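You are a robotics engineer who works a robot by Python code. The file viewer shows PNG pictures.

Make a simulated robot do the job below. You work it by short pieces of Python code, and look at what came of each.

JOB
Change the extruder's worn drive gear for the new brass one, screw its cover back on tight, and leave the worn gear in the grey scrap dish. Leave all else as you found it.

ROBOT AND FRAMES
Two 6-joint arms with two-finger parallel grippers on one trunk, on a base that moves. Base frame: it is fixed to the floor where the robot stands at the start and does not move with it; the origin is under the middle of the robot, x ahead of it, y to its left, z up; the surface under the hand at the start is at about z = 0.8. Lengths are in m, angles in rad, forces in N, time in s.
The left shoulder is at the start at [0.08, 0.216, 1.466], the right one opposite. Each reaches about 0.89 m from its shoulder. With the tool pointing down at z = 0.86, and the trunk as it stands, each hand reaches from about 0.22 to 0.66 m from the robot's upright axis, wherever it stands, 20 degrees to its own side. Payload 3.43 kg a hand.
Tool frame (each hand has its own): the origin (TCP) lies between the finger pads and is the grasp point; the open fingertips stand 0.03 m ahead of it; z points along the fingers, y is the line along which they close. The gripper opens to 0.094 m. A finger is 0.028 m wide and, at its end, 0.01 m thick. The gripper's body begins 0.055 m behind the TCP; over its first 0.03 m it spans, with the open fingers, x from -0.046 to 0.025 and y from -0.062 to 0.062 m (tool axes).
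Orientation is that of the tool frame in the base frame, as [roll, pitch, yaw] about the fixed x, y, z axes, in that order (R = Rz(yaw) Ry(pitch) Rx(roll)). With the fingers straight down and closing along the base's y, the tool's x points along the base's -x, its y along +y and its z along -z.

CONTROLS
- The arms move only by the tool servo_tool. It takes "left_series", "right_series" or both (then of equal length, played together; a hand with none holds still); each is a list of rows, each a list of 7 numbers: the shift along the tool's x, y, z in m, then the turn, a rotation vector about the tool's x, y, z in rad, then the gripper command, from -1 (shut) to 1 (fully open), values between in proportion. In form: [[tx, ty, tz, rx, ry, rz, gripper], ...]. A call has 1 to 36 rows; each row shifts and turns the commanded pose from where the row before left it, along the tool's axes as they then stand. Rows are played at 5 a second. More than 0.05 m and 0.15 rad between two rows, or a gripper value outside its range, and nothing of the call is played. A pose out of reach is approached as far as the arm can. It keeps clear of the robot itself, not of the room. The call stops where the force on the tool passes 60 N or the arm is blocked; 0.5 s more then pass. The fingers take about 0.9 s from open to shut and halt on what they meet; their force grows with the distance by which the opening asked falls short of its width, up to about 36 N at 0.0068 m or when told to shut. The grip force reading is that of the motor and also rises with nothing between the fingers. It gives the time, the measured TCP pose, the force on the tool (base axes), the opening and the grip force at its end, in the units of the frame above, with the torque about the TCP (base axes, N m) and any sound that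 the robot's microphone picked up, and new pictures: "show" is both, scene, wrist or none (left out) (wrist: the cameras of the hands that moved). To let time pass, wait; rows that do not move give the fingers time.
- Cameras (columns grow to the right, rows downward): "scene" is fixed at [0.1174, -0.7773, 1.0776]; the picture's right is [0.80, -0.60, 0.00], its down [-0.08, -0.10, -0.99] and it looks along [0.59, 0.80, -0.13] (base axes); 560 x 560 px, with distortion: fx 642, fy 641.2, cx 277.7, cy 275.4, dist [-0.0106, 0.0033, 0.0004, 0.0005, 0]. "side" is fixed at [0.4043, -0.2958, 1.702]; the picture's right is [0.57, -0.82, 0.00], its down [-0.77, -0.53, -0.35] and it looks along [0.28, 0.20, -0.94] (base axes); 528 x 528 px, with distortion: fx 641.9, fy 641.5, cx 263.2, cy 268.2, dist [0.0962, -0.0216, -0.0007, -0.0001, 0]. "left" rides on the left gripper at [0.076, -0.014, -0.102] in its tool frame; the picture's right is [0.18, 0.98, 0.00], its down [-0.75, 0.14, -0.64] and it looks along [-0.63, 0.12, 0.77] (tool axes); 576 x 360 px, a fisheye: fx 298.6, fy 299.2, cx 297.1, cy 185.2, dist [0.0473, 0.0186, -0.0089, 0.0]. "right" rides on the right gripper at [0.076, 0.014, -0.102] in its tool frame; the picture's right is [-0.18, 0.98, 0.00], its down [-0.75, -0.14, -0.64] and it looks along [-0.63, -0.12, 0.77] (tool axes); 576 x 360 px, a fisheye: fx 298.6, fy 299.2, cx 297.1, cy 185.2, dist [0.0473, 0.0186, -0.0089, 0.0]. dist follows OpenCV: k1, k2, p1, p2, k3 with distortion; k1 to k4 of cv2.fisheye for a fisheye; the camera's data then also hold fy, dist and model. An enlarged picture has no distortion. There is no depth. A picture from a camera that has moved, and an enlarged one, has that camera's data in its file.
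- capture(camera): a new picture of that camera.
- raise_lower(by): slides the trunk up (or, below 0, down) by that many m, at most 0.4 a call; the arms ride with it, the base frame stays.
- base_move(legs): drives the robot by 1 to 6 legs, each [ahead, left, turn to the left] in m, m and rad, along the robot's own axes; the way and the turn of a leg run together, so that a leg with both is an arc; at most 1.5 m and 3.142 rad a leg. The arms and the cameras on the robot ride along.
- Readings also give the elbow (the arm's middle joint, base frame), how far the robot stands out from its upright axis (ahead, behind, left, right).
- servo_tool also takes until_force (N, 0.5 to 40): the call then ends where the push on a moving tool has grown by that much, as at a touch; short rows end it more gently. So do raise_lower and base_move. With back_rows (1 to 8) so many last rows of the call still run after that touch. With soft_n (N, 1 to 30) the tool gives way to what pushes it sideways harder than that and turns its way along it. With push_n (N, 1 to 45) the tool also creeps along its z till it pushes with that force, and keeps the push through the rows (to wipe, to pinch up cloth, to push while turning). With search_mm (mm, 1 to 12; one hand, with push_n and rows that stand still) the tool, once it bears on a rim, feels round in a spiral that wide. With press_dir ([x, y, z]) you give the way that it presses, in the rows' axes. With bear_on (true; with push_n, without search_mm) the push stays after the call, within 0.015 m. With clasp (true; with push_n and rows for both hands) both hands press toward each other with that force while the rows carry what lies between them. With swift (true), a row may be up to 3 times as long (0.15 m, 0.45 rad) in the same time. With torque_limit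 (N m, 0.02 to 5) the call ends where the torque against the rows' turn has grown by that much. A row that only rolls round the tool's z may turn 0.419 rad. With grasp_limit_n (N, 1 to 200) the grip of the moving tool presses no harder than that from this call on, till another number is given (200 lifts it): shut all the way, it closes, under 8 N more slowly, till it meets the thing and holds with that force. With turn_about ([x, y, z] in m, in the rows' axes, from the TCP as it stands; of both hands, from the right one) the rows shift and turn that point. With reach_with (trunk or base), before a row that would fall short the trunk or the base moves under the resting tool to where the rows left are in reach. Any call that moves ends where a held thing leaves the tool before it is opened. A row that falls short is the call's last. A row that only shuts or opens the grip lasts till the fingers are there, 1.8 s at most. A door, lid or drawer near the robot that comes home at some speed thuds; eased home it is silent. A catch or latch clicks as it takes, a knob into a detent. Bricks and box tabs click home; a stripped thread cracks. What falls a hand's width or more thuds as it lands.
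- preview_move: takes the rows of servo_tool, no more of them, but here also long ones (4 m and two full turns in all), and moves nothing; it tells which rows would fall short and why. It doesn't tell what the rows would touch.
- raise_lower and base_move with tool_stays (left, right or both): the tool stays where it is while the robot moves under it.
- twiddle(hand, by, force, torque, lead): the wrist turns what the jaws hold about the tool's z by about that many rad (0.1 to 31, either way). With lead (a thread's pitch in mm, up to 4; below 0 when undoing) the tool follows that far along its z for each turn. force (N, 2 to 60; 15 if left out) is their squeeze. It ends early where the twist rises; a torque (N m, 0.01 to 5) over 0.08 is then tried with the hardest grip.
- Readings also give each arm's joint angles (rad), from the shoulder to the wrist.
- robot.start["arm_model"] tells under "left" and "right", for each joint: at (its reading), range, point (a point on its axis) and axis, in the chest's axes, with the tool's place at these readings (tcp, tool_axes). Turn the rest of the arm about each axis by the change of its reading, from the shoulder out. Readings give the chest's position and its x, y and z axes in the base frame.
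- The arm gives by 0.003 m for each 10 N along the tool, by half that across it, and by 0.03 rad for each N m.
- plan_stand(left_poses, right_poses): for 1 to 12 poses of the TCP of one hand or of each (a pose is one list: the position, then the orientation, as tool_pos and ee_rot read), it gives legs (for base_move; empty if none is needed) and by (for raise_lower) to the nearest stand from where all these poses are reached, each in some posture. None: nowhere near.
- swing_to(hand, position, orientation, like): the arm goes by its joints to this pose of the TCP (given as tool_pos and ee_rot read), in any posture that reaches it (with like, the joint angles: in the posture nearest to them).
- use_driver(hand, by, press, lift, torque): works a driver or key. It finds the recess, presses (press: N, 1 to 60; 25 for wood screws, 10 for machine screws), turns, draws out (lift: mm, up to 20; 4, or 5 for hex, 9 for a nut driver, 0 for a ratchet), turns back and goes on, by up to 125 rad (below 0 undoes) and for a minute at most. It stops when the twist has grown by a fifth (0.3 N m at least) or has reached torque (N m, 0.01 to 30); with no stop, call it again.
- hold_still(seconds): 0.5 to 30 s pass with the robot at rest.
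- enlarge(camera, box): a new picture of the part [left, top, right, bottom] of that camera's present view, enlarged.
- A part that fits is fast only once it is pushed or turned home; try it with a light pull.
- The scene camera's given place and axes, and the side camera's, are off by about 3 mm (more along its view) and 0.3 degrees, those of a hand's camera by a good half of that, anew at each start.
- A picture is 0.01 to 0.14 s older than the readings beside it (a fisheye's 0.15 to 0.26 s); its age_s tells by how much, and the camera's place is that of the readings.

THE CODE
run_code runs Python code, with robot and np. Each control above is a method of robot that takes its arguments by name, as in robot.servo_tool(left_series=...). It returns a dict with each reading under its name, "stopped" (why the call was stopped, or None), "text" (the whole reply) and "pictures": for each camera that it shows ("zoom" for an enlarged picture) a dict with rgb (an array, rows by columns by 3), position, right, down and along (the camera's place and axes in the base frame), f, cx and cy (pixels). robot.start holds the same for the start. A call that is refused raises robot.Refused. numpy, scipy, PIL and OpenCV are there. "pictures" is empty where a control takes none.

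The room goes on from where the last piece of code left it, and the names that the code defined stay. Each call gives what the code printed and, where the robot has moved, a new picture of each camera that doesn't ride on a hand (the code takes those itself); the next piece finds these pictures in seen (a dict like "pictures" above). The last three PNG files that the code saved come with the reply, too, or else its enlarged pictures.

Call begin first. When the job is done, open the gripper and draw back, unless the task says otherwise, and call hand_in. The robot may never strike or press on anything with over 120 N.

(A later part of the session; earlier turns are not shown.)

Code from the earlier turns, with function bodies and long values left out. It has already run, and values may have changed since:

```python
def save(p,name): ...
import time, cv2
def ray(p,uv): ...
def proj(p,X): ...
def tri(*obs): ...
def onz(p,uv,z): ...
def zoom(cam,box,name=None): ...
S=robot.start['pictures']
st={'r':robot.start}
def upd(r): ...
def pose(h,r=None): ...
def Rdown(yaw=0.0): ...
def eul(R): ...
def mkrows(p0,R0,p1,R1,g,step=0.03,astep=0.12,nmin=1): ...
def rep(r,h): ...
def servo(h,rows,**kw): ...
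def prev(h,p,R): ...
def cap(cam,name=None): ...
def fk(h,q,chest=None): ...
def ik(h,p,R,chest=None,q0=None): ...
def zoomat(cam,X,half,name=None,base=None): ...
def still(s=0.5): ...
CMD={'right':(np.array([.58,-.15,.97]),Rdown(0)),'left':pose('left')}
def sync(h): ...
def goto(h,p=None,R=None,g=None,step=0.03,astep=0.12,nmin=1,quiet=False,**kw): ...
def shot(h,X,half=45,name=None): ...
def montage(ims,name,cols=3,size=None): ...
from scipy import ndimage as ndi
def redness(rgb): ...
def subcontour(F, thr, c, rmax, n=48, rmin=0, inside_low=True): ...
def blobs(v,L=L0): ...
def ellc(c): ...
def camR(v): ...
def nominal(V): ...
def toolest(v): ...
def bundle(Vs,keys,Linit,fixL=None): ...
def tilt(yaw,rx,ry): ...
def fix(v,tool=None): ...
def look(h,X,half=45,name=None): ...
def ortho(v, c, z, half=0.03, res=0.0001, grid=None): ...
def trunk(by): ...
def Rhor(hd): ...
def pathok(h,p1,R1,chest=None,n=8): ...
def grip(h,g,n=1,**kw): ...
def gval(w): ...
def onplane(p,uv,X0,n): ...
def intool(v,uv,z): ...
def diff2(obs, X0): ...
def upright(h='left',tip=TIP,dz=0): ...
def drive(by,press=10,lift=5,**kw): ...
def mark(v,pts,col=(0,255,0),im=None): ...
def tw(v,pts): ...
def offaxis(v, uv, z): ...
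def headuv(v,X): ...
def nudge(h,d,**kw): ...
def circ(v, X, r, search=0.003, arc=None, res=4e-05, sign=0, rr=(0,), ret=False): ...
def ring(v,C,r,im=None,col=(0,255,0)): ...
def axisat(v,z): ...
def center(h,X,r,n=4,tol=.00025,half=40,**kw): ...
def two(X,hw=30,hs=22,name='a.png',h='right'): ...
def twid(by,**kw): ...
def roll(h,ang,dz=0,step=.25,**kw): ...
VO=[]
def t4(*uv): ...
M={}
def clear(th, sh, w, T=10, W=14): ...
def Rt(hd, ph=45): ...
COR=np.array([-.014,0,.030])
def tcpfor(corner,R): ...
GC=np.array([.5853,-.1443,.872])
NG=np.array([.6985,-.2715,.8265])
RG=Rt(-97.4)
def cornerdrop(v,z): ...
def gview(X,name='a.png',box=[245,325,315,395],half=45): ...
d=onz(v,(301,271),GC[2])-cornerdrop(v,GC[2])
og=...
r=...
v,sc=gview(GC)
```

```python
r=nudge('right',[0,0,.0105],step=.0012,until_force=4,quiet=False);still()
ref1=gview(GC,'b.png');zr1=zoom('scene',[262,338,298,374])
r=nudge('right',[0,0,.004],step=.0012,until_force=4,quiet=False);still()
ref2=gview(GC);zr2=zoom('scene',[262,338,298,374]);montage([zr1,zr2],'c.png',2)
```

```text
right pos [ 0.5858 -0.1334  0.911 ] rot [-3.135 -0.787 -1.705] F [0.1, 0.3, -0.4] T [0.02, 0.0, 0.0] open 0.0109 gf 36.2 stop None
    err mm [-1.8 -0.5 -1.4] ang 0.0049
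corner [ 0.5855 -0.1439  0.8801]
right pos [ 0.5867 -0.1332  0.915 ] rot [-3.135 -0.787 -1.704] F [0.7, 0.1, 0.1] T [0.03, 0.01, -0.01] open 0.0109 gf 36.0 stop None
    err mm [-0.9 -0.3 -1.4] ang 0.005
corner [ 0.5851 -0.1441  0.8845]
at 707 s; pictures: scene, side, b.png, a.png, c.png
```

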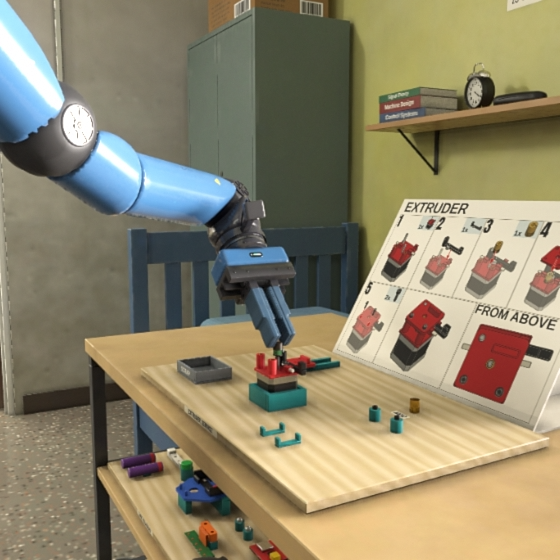

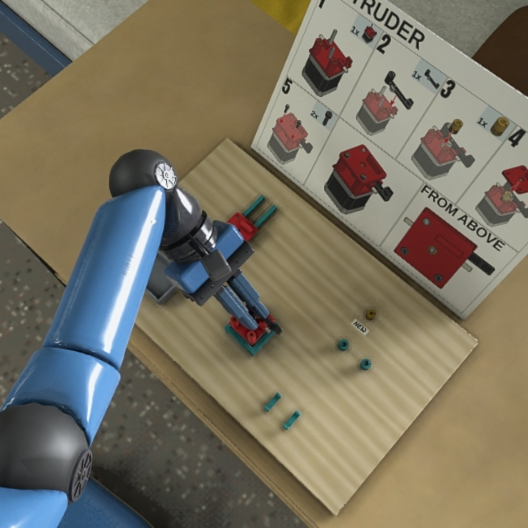

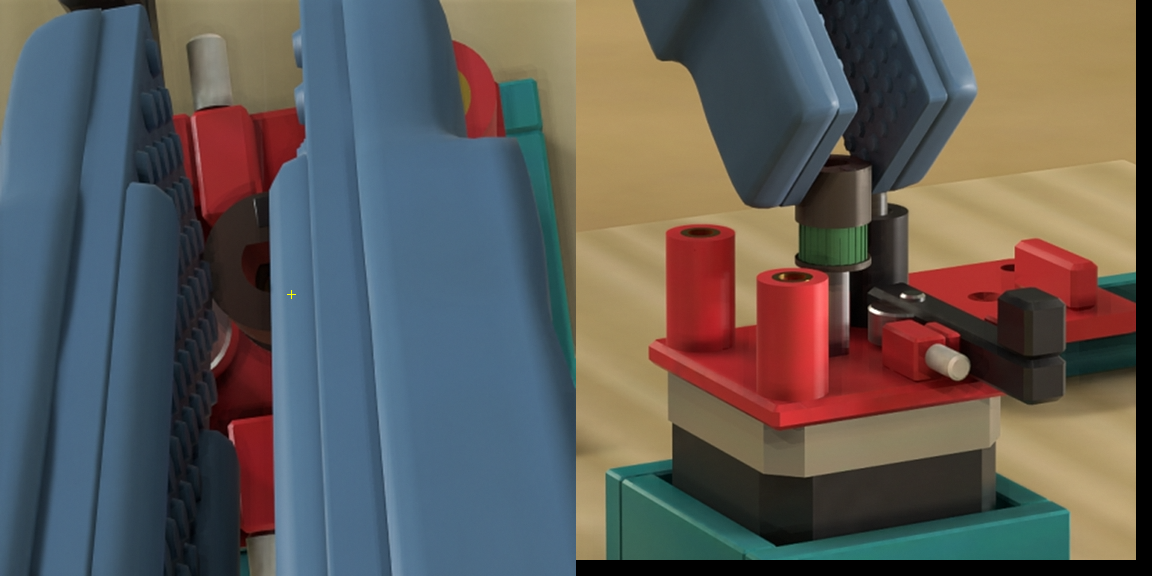

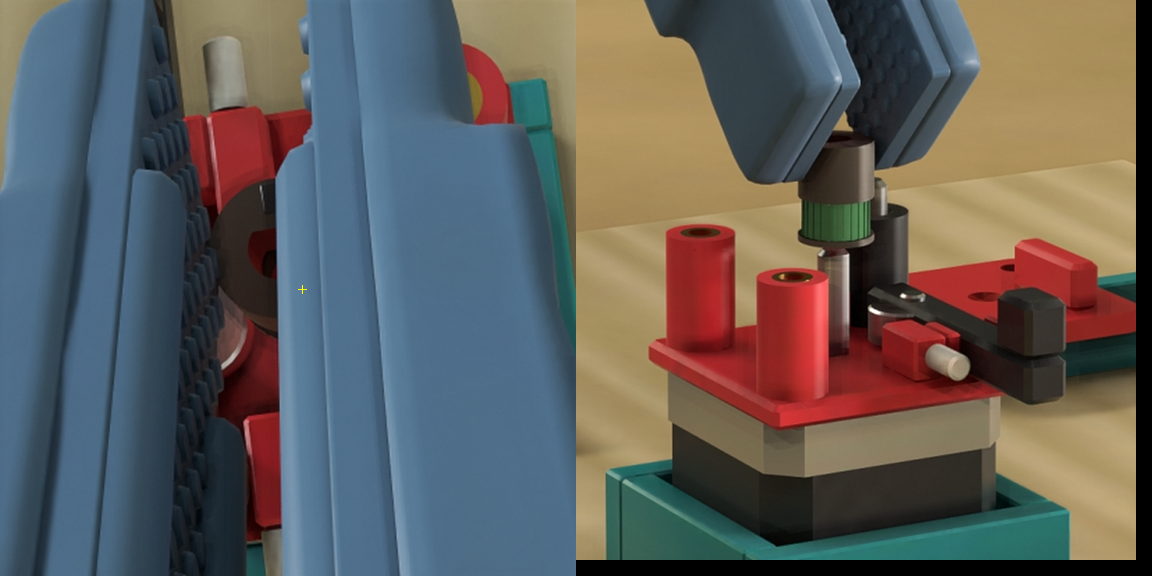

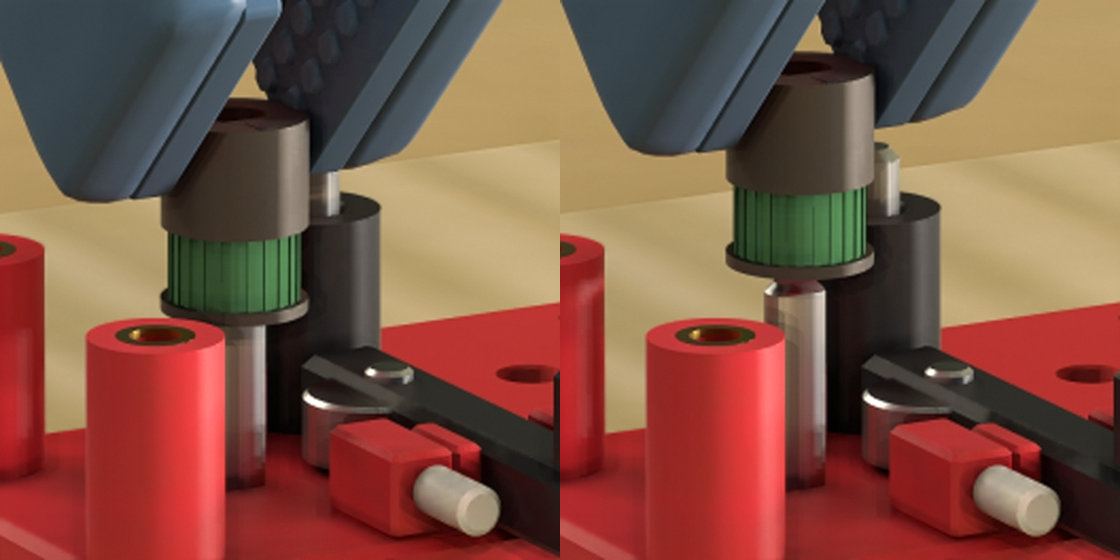

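```python
nudge('right',[0,0,.025],step=.008)
dz=zoom('side',[115,232,195,312],'c.png')
DI=np.mean([onz(S['side'],uv,.828) for uv in [(152,245),(124,268),(158,304),(186,275)]],0)+[-.001,.0035,0];print(DI)
RDi=Rt(-45)
p=tcpfor([DI[0],DI[1],.895],RDi);print(pathok('right',p,RDi),ik('right',tcpfor([DI[0],DI[1],.822],RDi),RDi))
t=prev('right',p,RDi);print(t)
if 'fall short' not in t:
    goto('right',p,RDi)
    goto('right',tcpfor([DI[0],DI[1],.85],RDi),RDi,step=.01,until_force=3);still()
    v=look('right',[DI[0],DI[1],.825],100);im=mark(v,[cornerdrop(v,.813)],(255,255,0));sc=zoom('scene',[165,315,245,395]);montage([im,sc],'a.png',2)
```

```text
[0.5741 0.0158 0.828 ]
(0.0, array([-0.73,  0.46,  0.  ,  1.17, -0.78, -1.57, -1.66])) (array([-0.7268,  0.5117,  0.    ,  0.8559, -0.801 , -1.3865, -1.4668]), 0.0)
every row is in reach
right pos [0.5638 0.0228 0.9249] rot [ 3.14  -0.787 -0.785] F [-1.4, 0.5, -0.5] T [-0.02, -0.02, -0.01] open 0.0109 gf 36.1 stop None
    err mm [-2.3 -1.  -1.2] ang 0.0021
right pos [0.5657 0.023  0.8797] rot [ 3.14  -0.787 -0.786] F [0.5, -0.1, 0.7] T [-0.01, 0.03, 0.03] open 0.0109 gf 35.6 stop None
    err mm [-0.4 -0.8 -1.4] ang 0.0026
at 713 s; pictures: scene, side, c.png, a.png
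```

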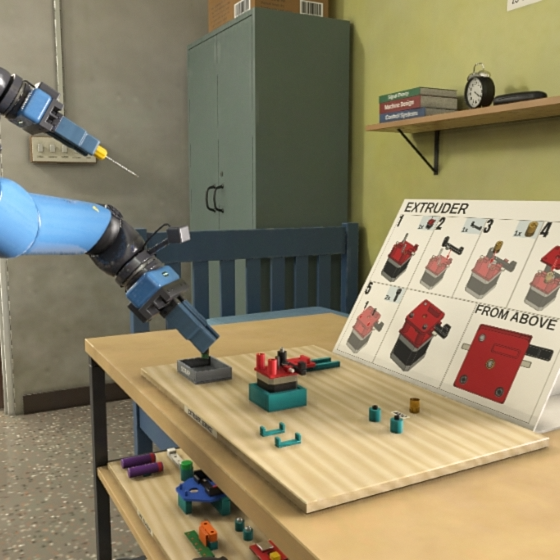

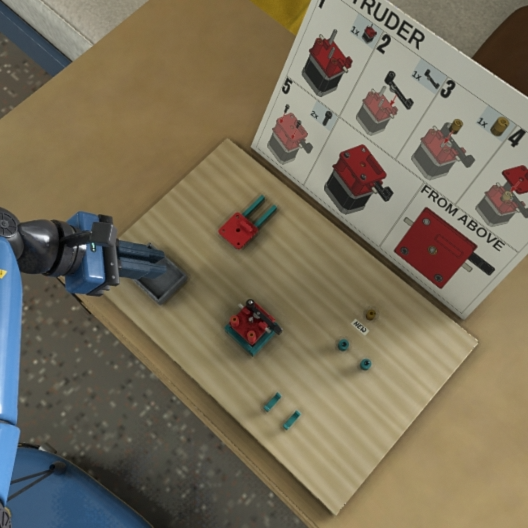

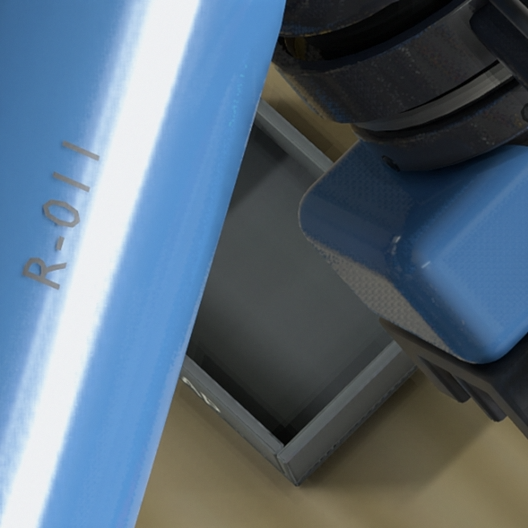

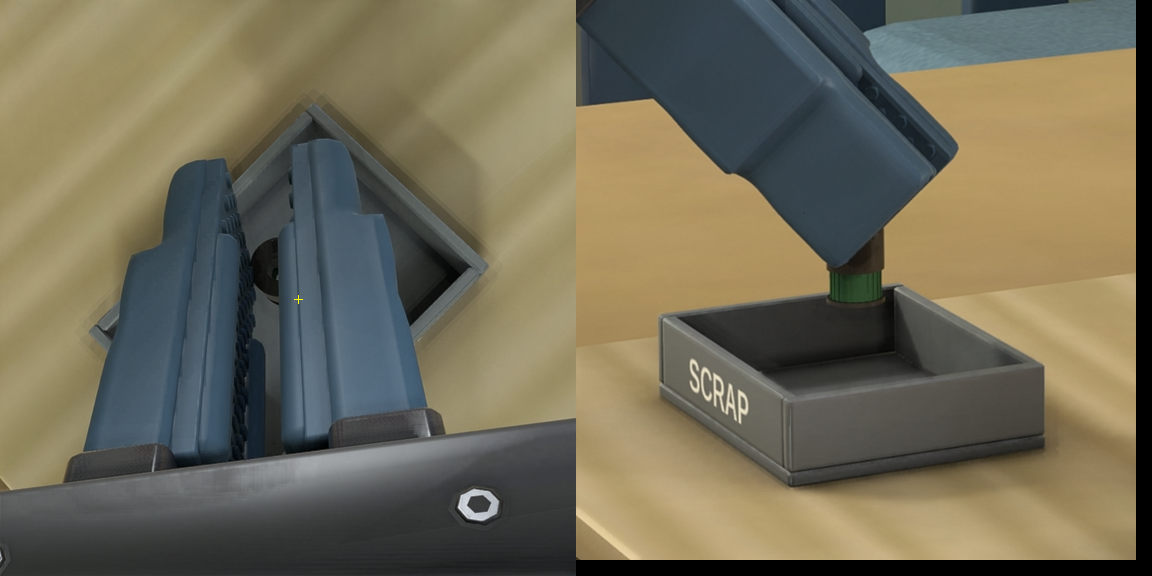

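```python
nudge('right',[0,0,-.018],step=.004,until_force=2.5)
r=nudge('right',[0,0,-.014],step=.001,until_force=2.5,quiet=False);still()
v=look('right',[DI[0],DI[1],.825],100);print(tw(v,[COR]))
s0=zoom('scene',[165,315,245,395])
if tw(v,[COR])[0][2]<.827:
    grip('right',gval(.019),2)
    nudge('right',[0,0,.05],step=.006);still()
v=look('right',[DI[0],DI[1],.825],100);sc=zoom('scene',[165,315,245,395]);montage([s0,v,sc],'a.png',3,480)
```

```text
right pos [0.5656 0.0231 0.8562] rot [ 3.14  -0.787 -0.786] F [0.7, 0.0, 0.8] T [-0.01, -0.02, 0.01] open 0.0109 gf 36.2 stop stopped in row 9 (right hand): the force on the tool changed by as much as was asked; the commanded pose now lies on the row's line, as far along as the tool got
    err mm [-0.5 -0.7  7.1] ang 0.0026
[[0.5737 0.0154 0.825 ]]
right pos [0.5655 0.0228 0.8563] rot [-3.142 -0.787 -0.786] F [0.9, 0.1, 0.2] T [-0.01, -0.03, 0.0] open 0.0188 gf 0.0 stop None
at 721 s; pictures: scene, side, a.png
```

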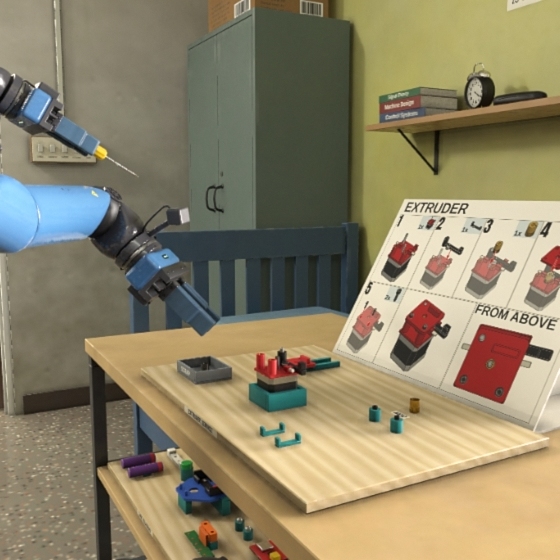

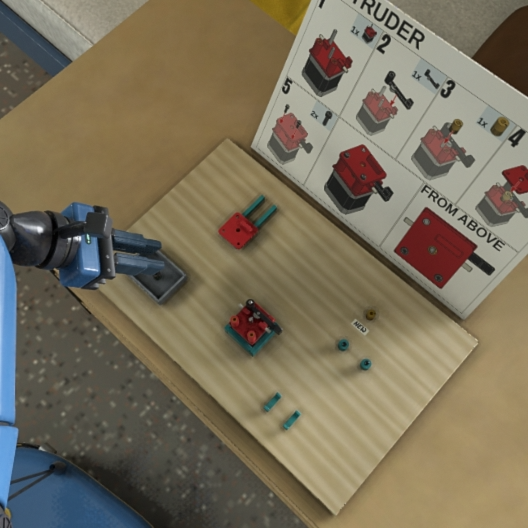

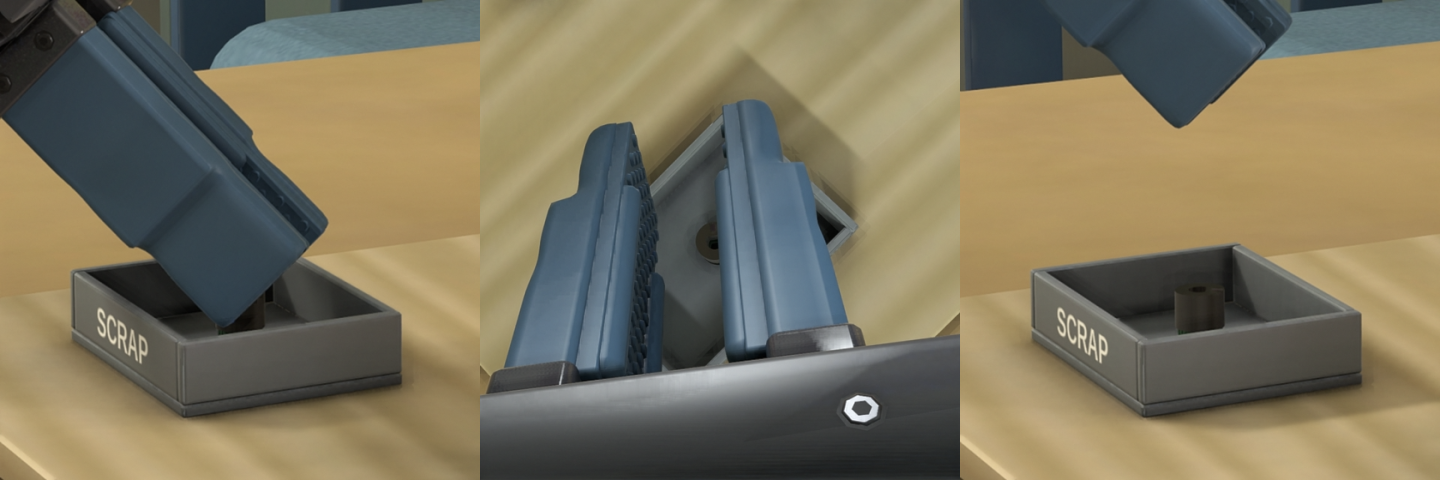

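```python
nudge('right',[0,0,.04])
goto('right',tcpfor(GC+[0,0,.04],RG),RG,g=gval(.04),quiet=True)
goto('right',tcpfor(GC+[0,-.005,.016],RG),RG,quiet=True);still()
sv=look('right',GC,30);sv2=look('right',GC,65)
nudge('right',[0,0,.035])
RP=Rt(-58)
p=tcpfor(NG+[0,0,.10],RP);print(pathok('right',p,RP))
goto('right',p,RP,quiet=True)
goto('right',tcpfor(NG+[0,0,.02],RP),RP,step=.012,until_force=3);still()
nv=look('right',NG,30)
montage([sv,nv,sv2,zoom('scene',[370,350,450,430])],'a.png',2)
```

```text
(0.0, array([-0.14,  0.55,  0.  ,  1.12, -0.72, -1.36, -1.95]))
right pos [ 0.6933 -0.2621  0.8772] rot [-3.139 -0.785 -1.013] F [0.2, -0.4, -0.7] T [-0.02, 0.01, -0.02] open 0.0396 gf 0.1 stop None
    err mm [ 0.8 -0.2 -0.4] ang 0.0022
at 732 s; pictures: scene, side, a.png
```

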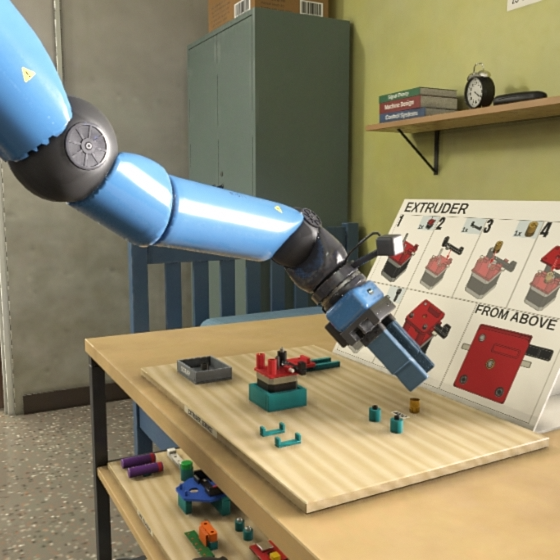

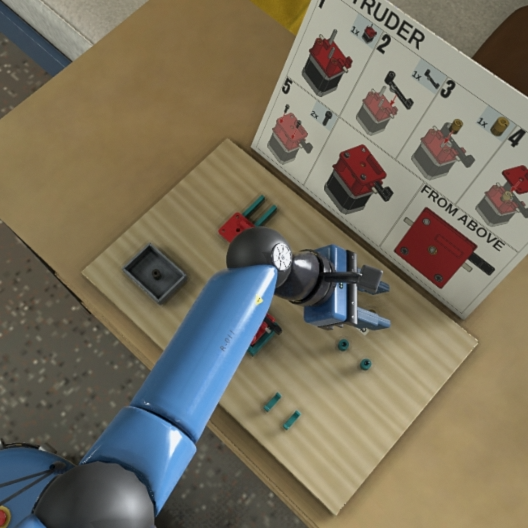

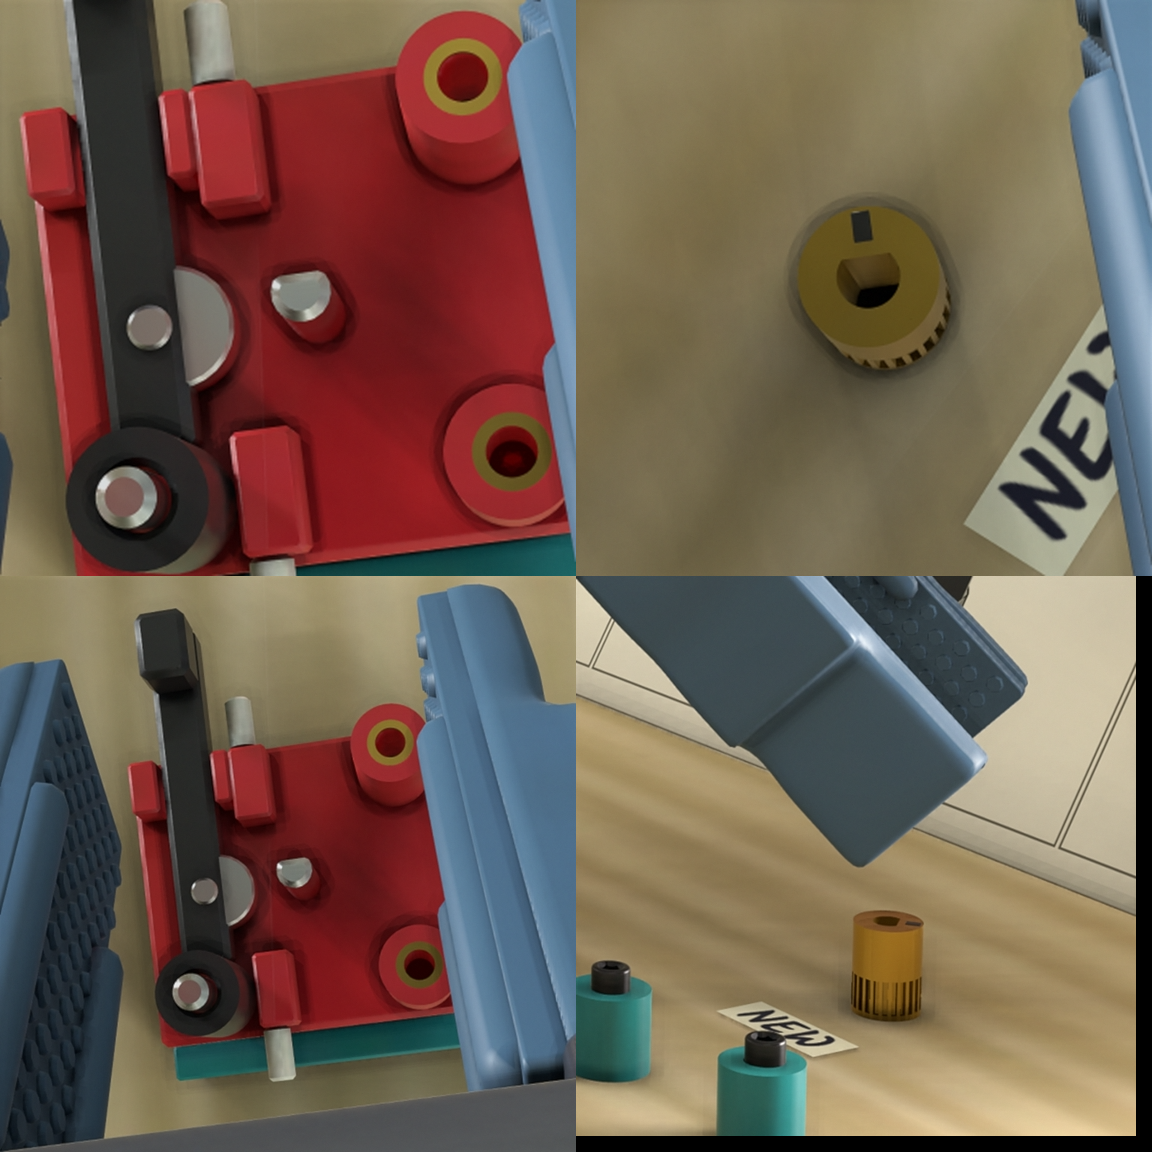

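```python
def heading(d): return float(np.degrees(np.arctan2(d[1],d[0])))
NG[2]=.8275
Cn,rb,s=circ(nv,NG,.006,search=.003,arc=110,rr=np.arange(-.0004,.00041,.0001),ret=True);print(Cn,rb,s)
mk=onz(nv,(861.5-576,226),NG[2]);print('mark heading',heading(mk-Cn),'flat normal',heading(onz(nv,(890-576,255),NG[2])-onz(nv,(843-576,261),NG[2]))+90)
Cs=onz(sv,(300,294),.8725);print(Cs,'shaft flat normal',heading(onz(sv,(322,271.5),.872)-onz(sv,(277,275.5),.872))+90)
a_=onz(sv,(511,452),.8745);b_=onz(sv,(463,77),.8745);print('extruder -y heading',heading(b_-a_))
O1=ortho(sv,Cs,.872,.005,.00002);O2=ortho(nv,Cn,NG[2],.0075,.00003)
montage([O1,O2,ortho(VO[2],M['G'],M['G'][2],.0075,.00003)],'a.png',3)
```

```text
[ 0.6989 -0.2722  0.8275] 0.006 0.2474572487597618
mark heading -58.18704508444615 flat normal -59.37653243594772
[ 0.5852 -0.1437  0.8725] shaft flat normal 259.08290598096926
extruder -y heading -98.23986255175996
at 732 s; pictures: a.png
```

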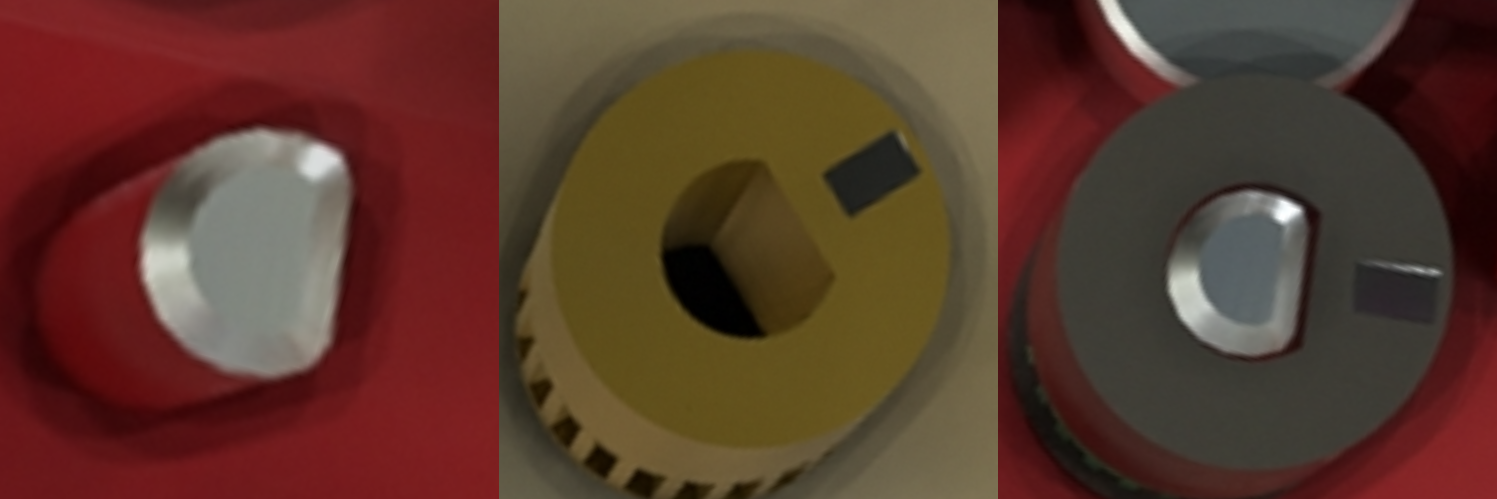

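```python
RP=Rt(-58.5)
d=Cn-cornerdrop(nv,NG[2]);print(d)
goto('right',CMD['right'][0]+[d[0],d[1],-.016],RP,g=gval(.019),step=.004,until_force=2.5);still()
BN=[385,370,445,430]
v,sc=gview(Cn,box=BN,half=40)
C=circ(v,Cn,.006,search=.002,arc=110);print(C,C-cornerdrop(v,NG[2]))
```

```text
[-0.0003 -0.0013  0.    ]
right pos [ 0.693 -0.263  0.86 ] rot [-3.139 -0.785 -1.022] F [-0.3, 0.6, 0.1] T [0.0, -0.02, 0.0] open 0.0186 gf 0.1 stop None
    err mm [ 0.8  0.2 -1.6] ang 0.0021
corner [ 0.6987 -0.2715  0.8292]
[ 0.6983 -0.2713  0.8275] [-0.0004  0.0002  0.    ]
at 734 s; pictures: scene, side, a.png
```

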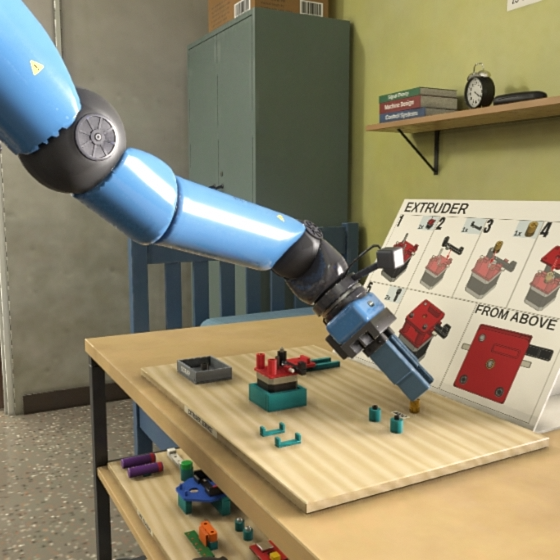

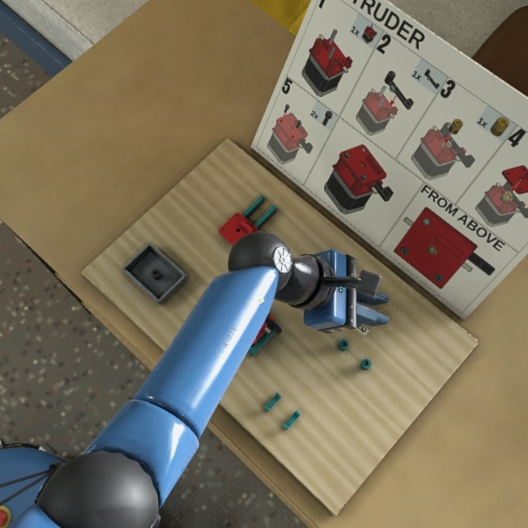

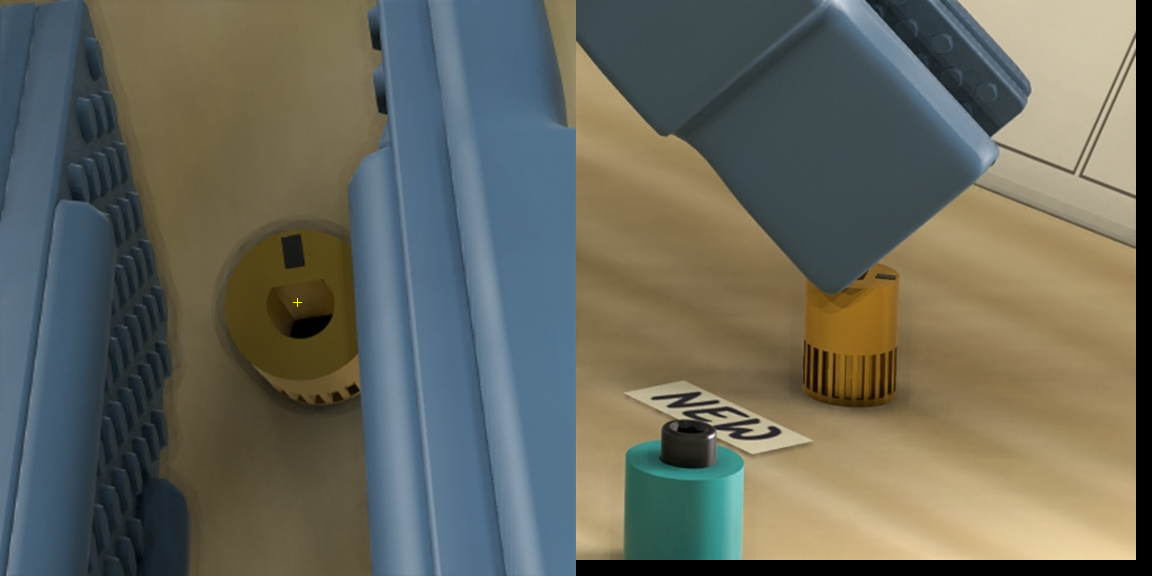

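```python
o=np.array([276,274])-proj(sc,C)
for y in (.010,.013,.017,-.017): print(y,proj(sc,tw(v,[[-.014,y,.03]]))+o)
print(circ(v,Cn,.006,search=.002,arc=110,rr=np.arange(-.0003,.00031,.00005),ret=True))
r=nudge('right',[-.0002,.0001,-.0078],step=.0015,until_force=2.5,quiet=False);still()
v,sc=gview(Cn,'b.png',box=BN,half=45)
```

```text
0.01 [265.5777 284.1199]
0.013 [261.4051 291.1642]
0.017 [255.7947 300.636 ]
-0.017 [301.8245 222.9263]
(array([ 0.6984, -0.2714,  0.8275]), np.float64(0.0059), np.float64(0.2283132285195154))
right pos [ 0.692  -0.2624  0.8533] rot [-3.135 -0.783 -1.023] F [-0.6, 0.0, 0.2] T [-0.06, 0.02, 0.03] open 0.0186 gf 0.2 stop None
    err mm [-0.   0.7 -0.5] ang 0.0059
corner [ 0.6986 -0.2717  0.8209]
at 736 s; pictures: scene, side, b.png
```

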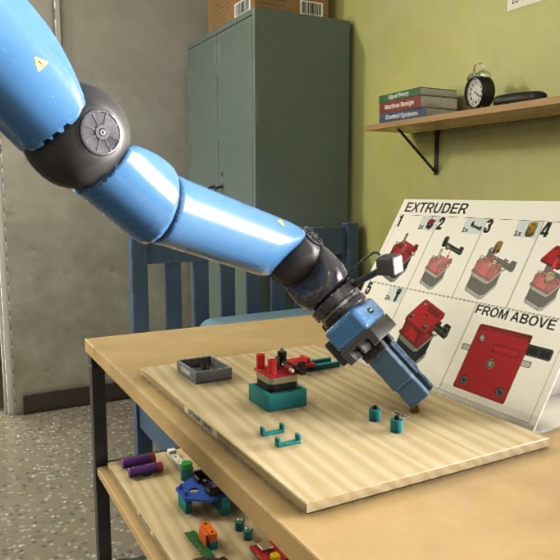

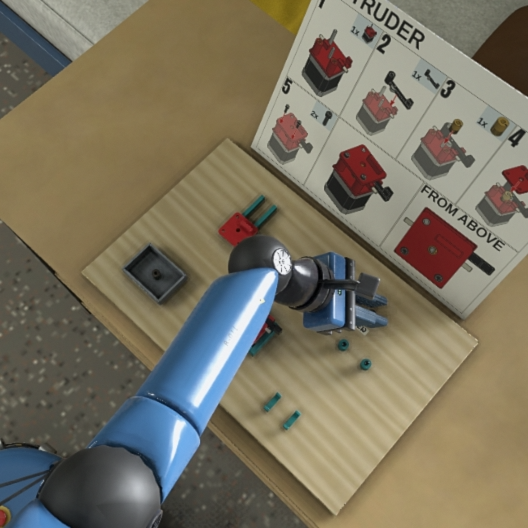

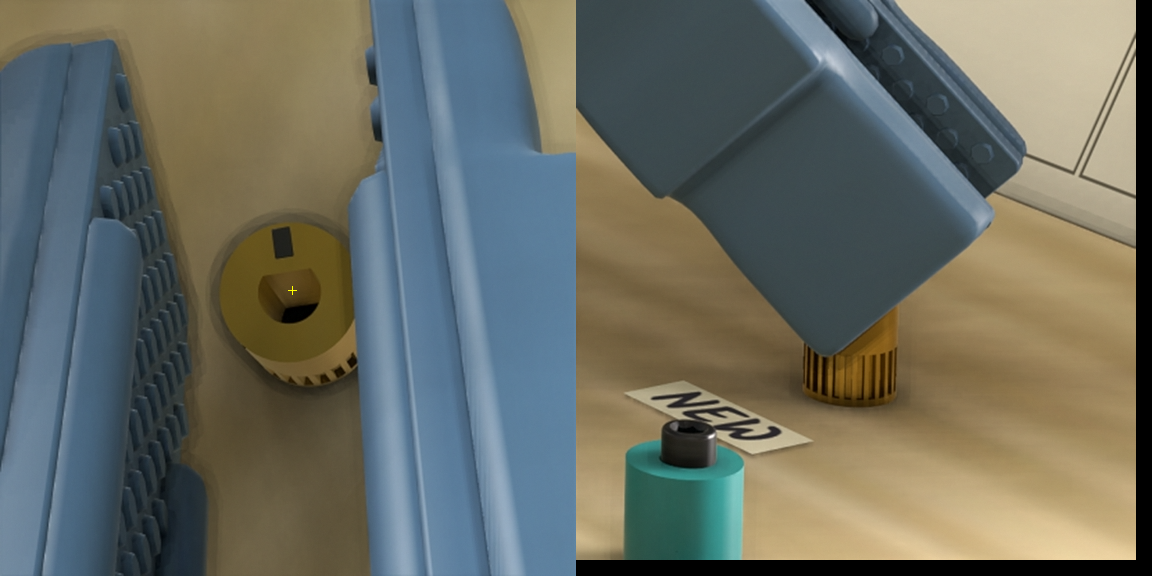

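```python
r=grip('right',-1,2,grasp_limit_n=6)
r=grip('right',-1,2,grasp_limit_n=200)
ng0,_=gview(Cn,'b.png',box=BN,half=45)
nudge('right',[0,0,.012],step=.002);still()
s1=zoom('scene',BN)
nudge('right',[0,0,.09],step=.015)
p=tcpfor(GC+[0,0,.05],RG);print(pathok('right',p,RG))
goto('right',p,RG,quiet=True)
goto('right',tcpfor([.5853,-.1441,.8875],RG)+[.0012,.0003,.0012],RG,step=.005,until_force=2.5);still()
v,sc=gview(GC);z=zoom('scene',[262,338,298,374]);montage([s1,z],'c.png',2)
```

```text
right pos [ 0.6934 -0.2636  0.8535] rot [-3.136 -0.783 -1.021] F [0.5, -0.6, 0.0] T [-0.01, 0.01, 0.0] open 0.0116 gf 6.8 stop None
right pos [ 0.693  -0.2635  0.8534] rot [-3.138 -0.783 -1.021] F [-0.2, 0.1, 1.3] T [-0.02, 0.03, -0.02] open 0.0104 gf 34.8 stop None
corner [ 0.6993 -0.2722  0.8208]
(0.0, array([-0.41,  0.67,  0.  ,  0.9 , -0.71, -1.94, -1.17]))
right pos [ 0.5889 -0.1324  0.9186] rot [ 3.137 -0.787 -1.691] F [-0.5, -0.2, 0.5] T [0.0, 0.02, -0.01] open 0.0104 gf 35.1 stop None
    err mm [ 0.9  0.2 -1.2] ang 0.0068
corner [ 0.5871 -0.1432  0.8876]
at 746 s; pictures: scene, side, b.png, a.png, c.png
```

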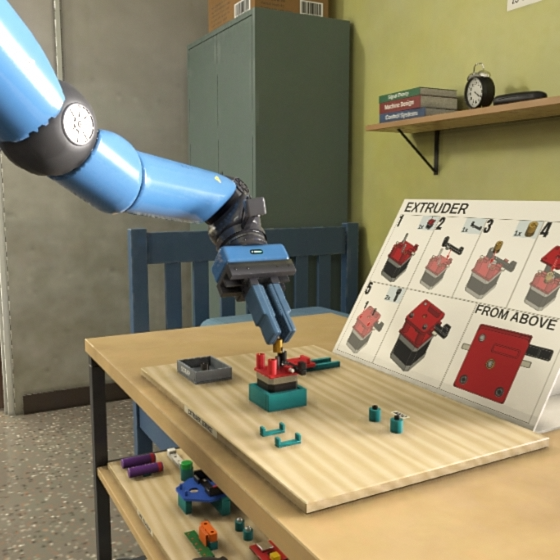

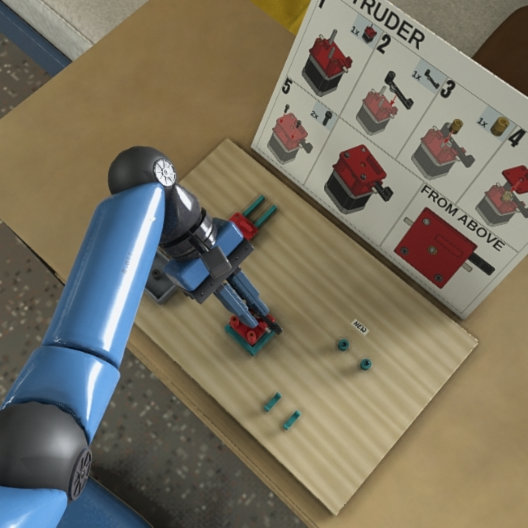

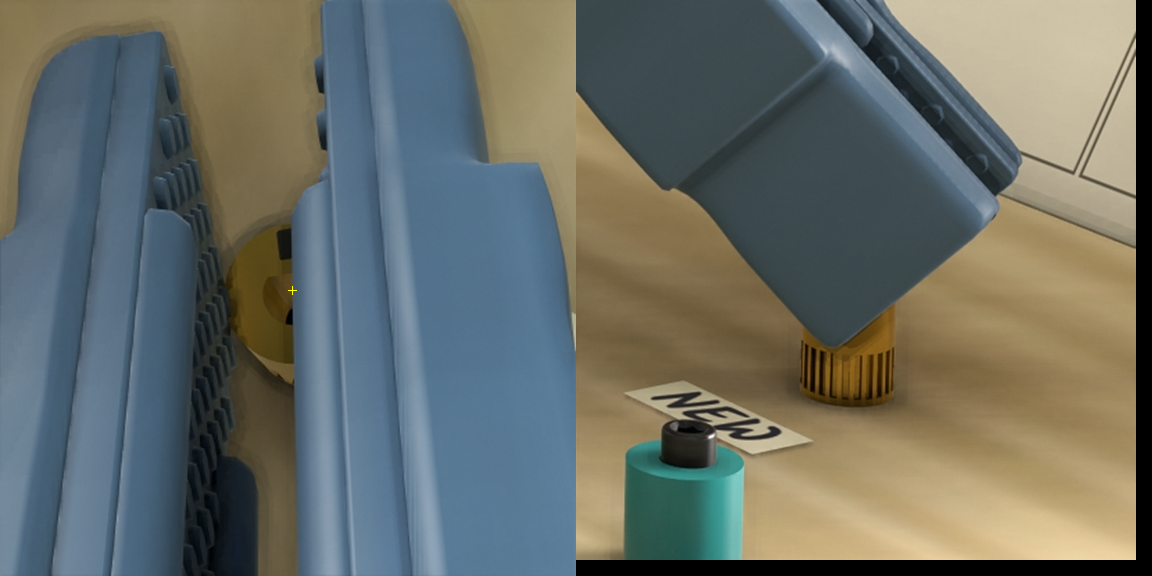

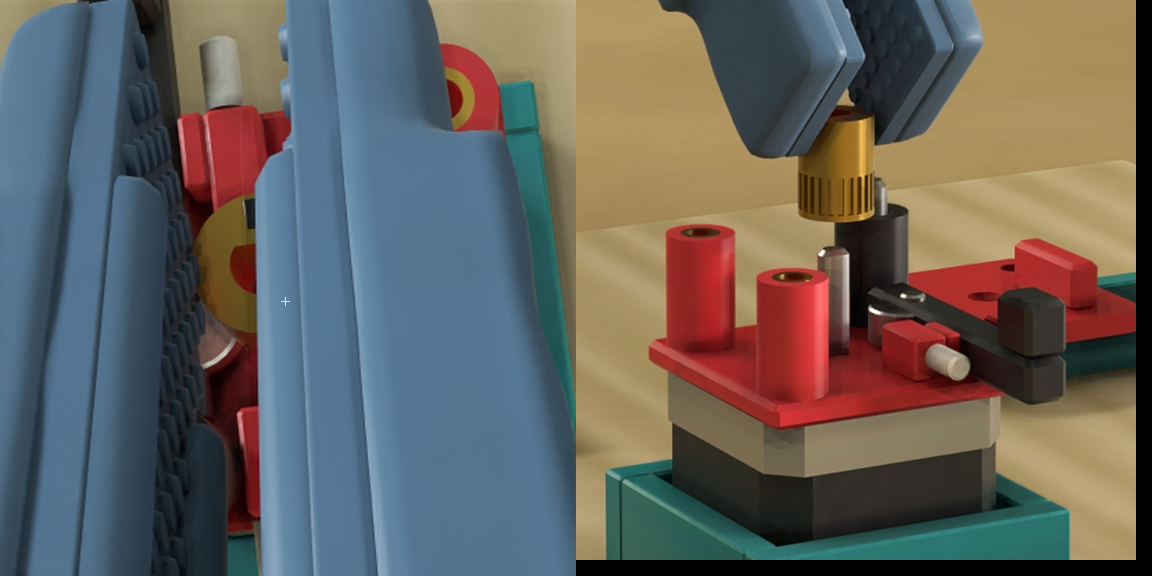

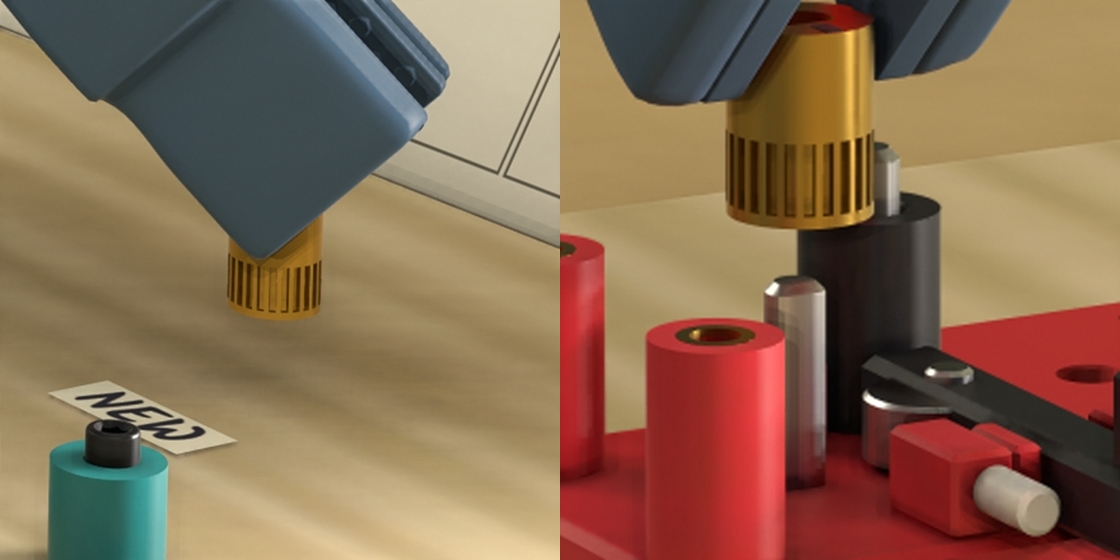

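```python
def regshift(v,vref,X,half):
    # world shift of a static patch around X as seen in v against vref
    a=ortho(vref,X,X[2],half,.00005).astype(np.float32);b=ortho(v,X,X[2],half+.003,.00005).astype(np.float32)
    m=cv2.matchTemplate(b,a,cv2.TM_CCOEFF_NORMED);k=np.unravel_index(m.argmax(),m.shape)
    return np.array([.003-k[0]*.00005,.003-k[1]*.00005,0]),round(float(m.max()),2)
def gearoff(v,show=None):
    c=tw(v,[COR])[0];X=c+[0,0,.0063]
    # fit the visible left part of the top rim
    O=ndi.gaussian_filter(ortho(v,X,X[2],.009,.00004).astype(np.float32),(1,1,0))
    return O
tube=onz(sv2,(238,140),.8625);print(tube)
nudge('right',[-.0005,0,-.004],step=.0015,until_force=2.5);still()
v,sc=gview(GC,'b.png');z=zoom('scene',[262,338,298,374])
for nm,w in (('ref1',ref1[0]),('ref2',ref2[0]),('og',og),('now',v)):
    print(nm,regshift(w,sv2,tube,.0035),tw(w,[COR])[0])
montage([gearoff(og),gearoff(ref1[0]),gearoff(v)],'a.png',3)
montage([zr1,z],'c.png',2)
```

```text
[ 0.5877 -0.1701  0.8625]
corner [ 0.5866 -0.1442  0.8829]
ref1 (array([ 0.0003, -0.0001,  0.    ]), 0.94) [ 0.5855 -0.1439  0.8801]
ref2 (array([-0.0003,  0.0001,  0.    ]), 0.97) [ 0.5851 -0.1441  0.8845]
og (array([0.0009, 0.    , 0.    ]), 0.82) [ 0.5863 -0.1443  0.8649]
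now (array([ 0.0005, -0.001 ,  0.    ]), 0.98) [ 0.5866 -0.1442  0.8829]
at 747 s; pictures: scene, side, b.png, a.png, c.png
```

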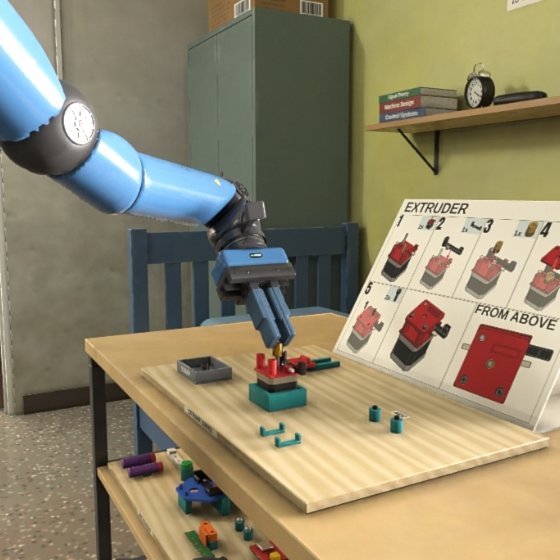

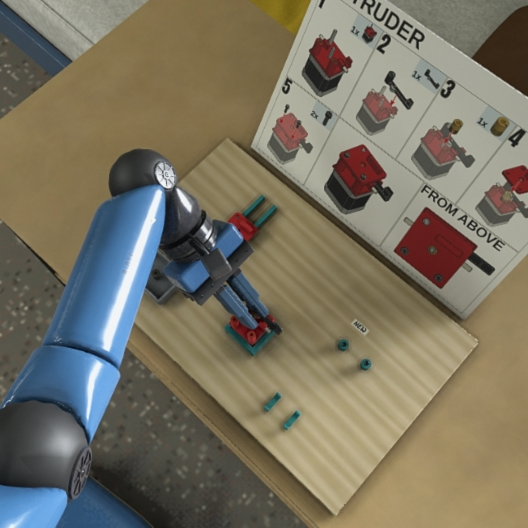

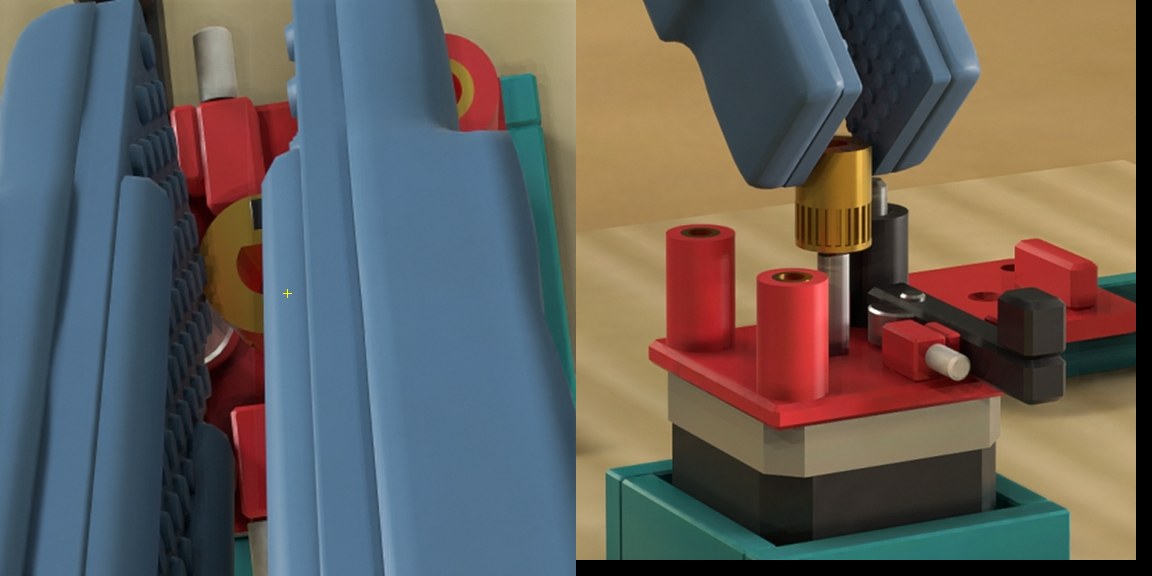

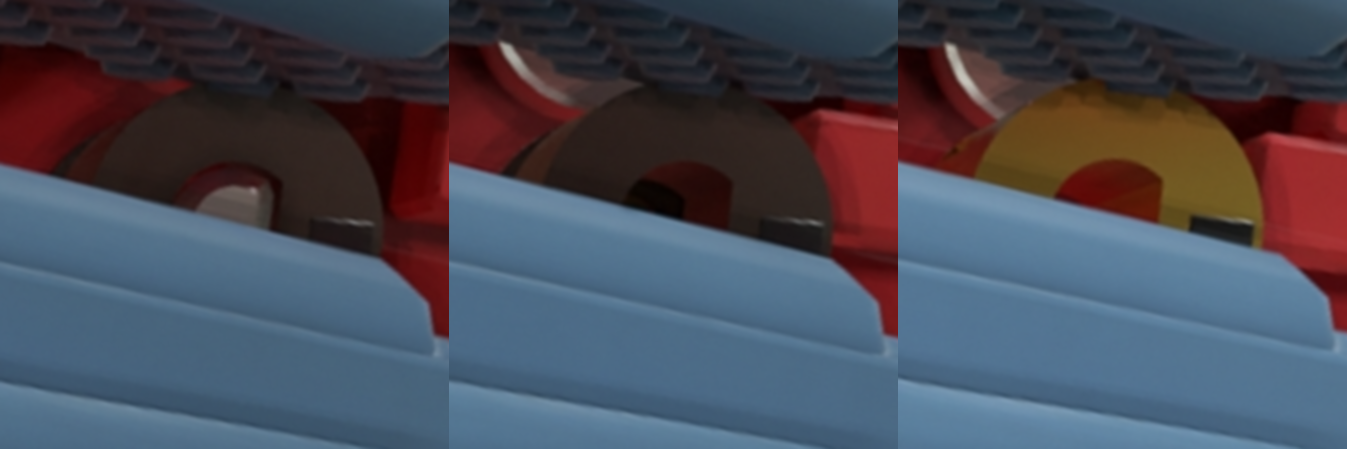

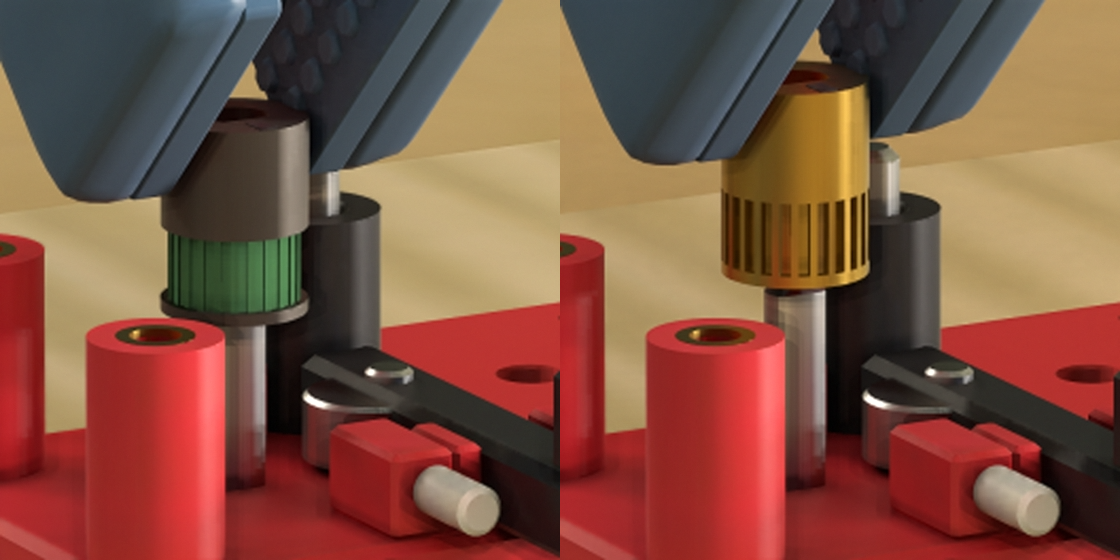

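```python
refc=tw(ref1[0],[COR])[0]-regshift(ref1[0],sv2,tube,.0035)[0]
INH=np.array([.0001,.00076,0])
def goff():
    still();v=look('right',GC,45);s,q=regshift(v,sv2,tube,.0035);c=tw(v,[COR])[0]
    d=c-s+INH-refc;print('  gear off mm',np.round(d*1000,2),q,st['r']['right_wrist_force']);return d,v
nudge('right',[-.0009,-.0012,.001],nmin=2)
for i in range(5):
    d,v=goff()
    if np.linalg.norm(d[:2])<.0003: break
    if i<4: nudge('right',[-d[0]*.6,-d[1]*.6,0],nmin=2)
z=zoom('scene',[262,338,298,374]);montage([v,z],'a.png',2)
```

```text
gear off mm [ 0.44 -0.45  4.7 ] 0.97 [0.7, -0.2, 0.0]
  gear off mm [-0.07  0.32  4.3 ] 0.98 [1.0, 0.1, -0.3]
  gear off mm [ 0.01 -0.64  3.8 ] 0.97 [0.8, 0.2, -0.2]
  gear off mm [-0.04 -0.59  3.8 ] 0.97 [0.0, -0.2, 1.7]
  gear off mm [-0.15  0.98  4.79] 0.98 [-0.1, -0.3, 0.2]
at 753 s; pictures: scene, side, a.png
```

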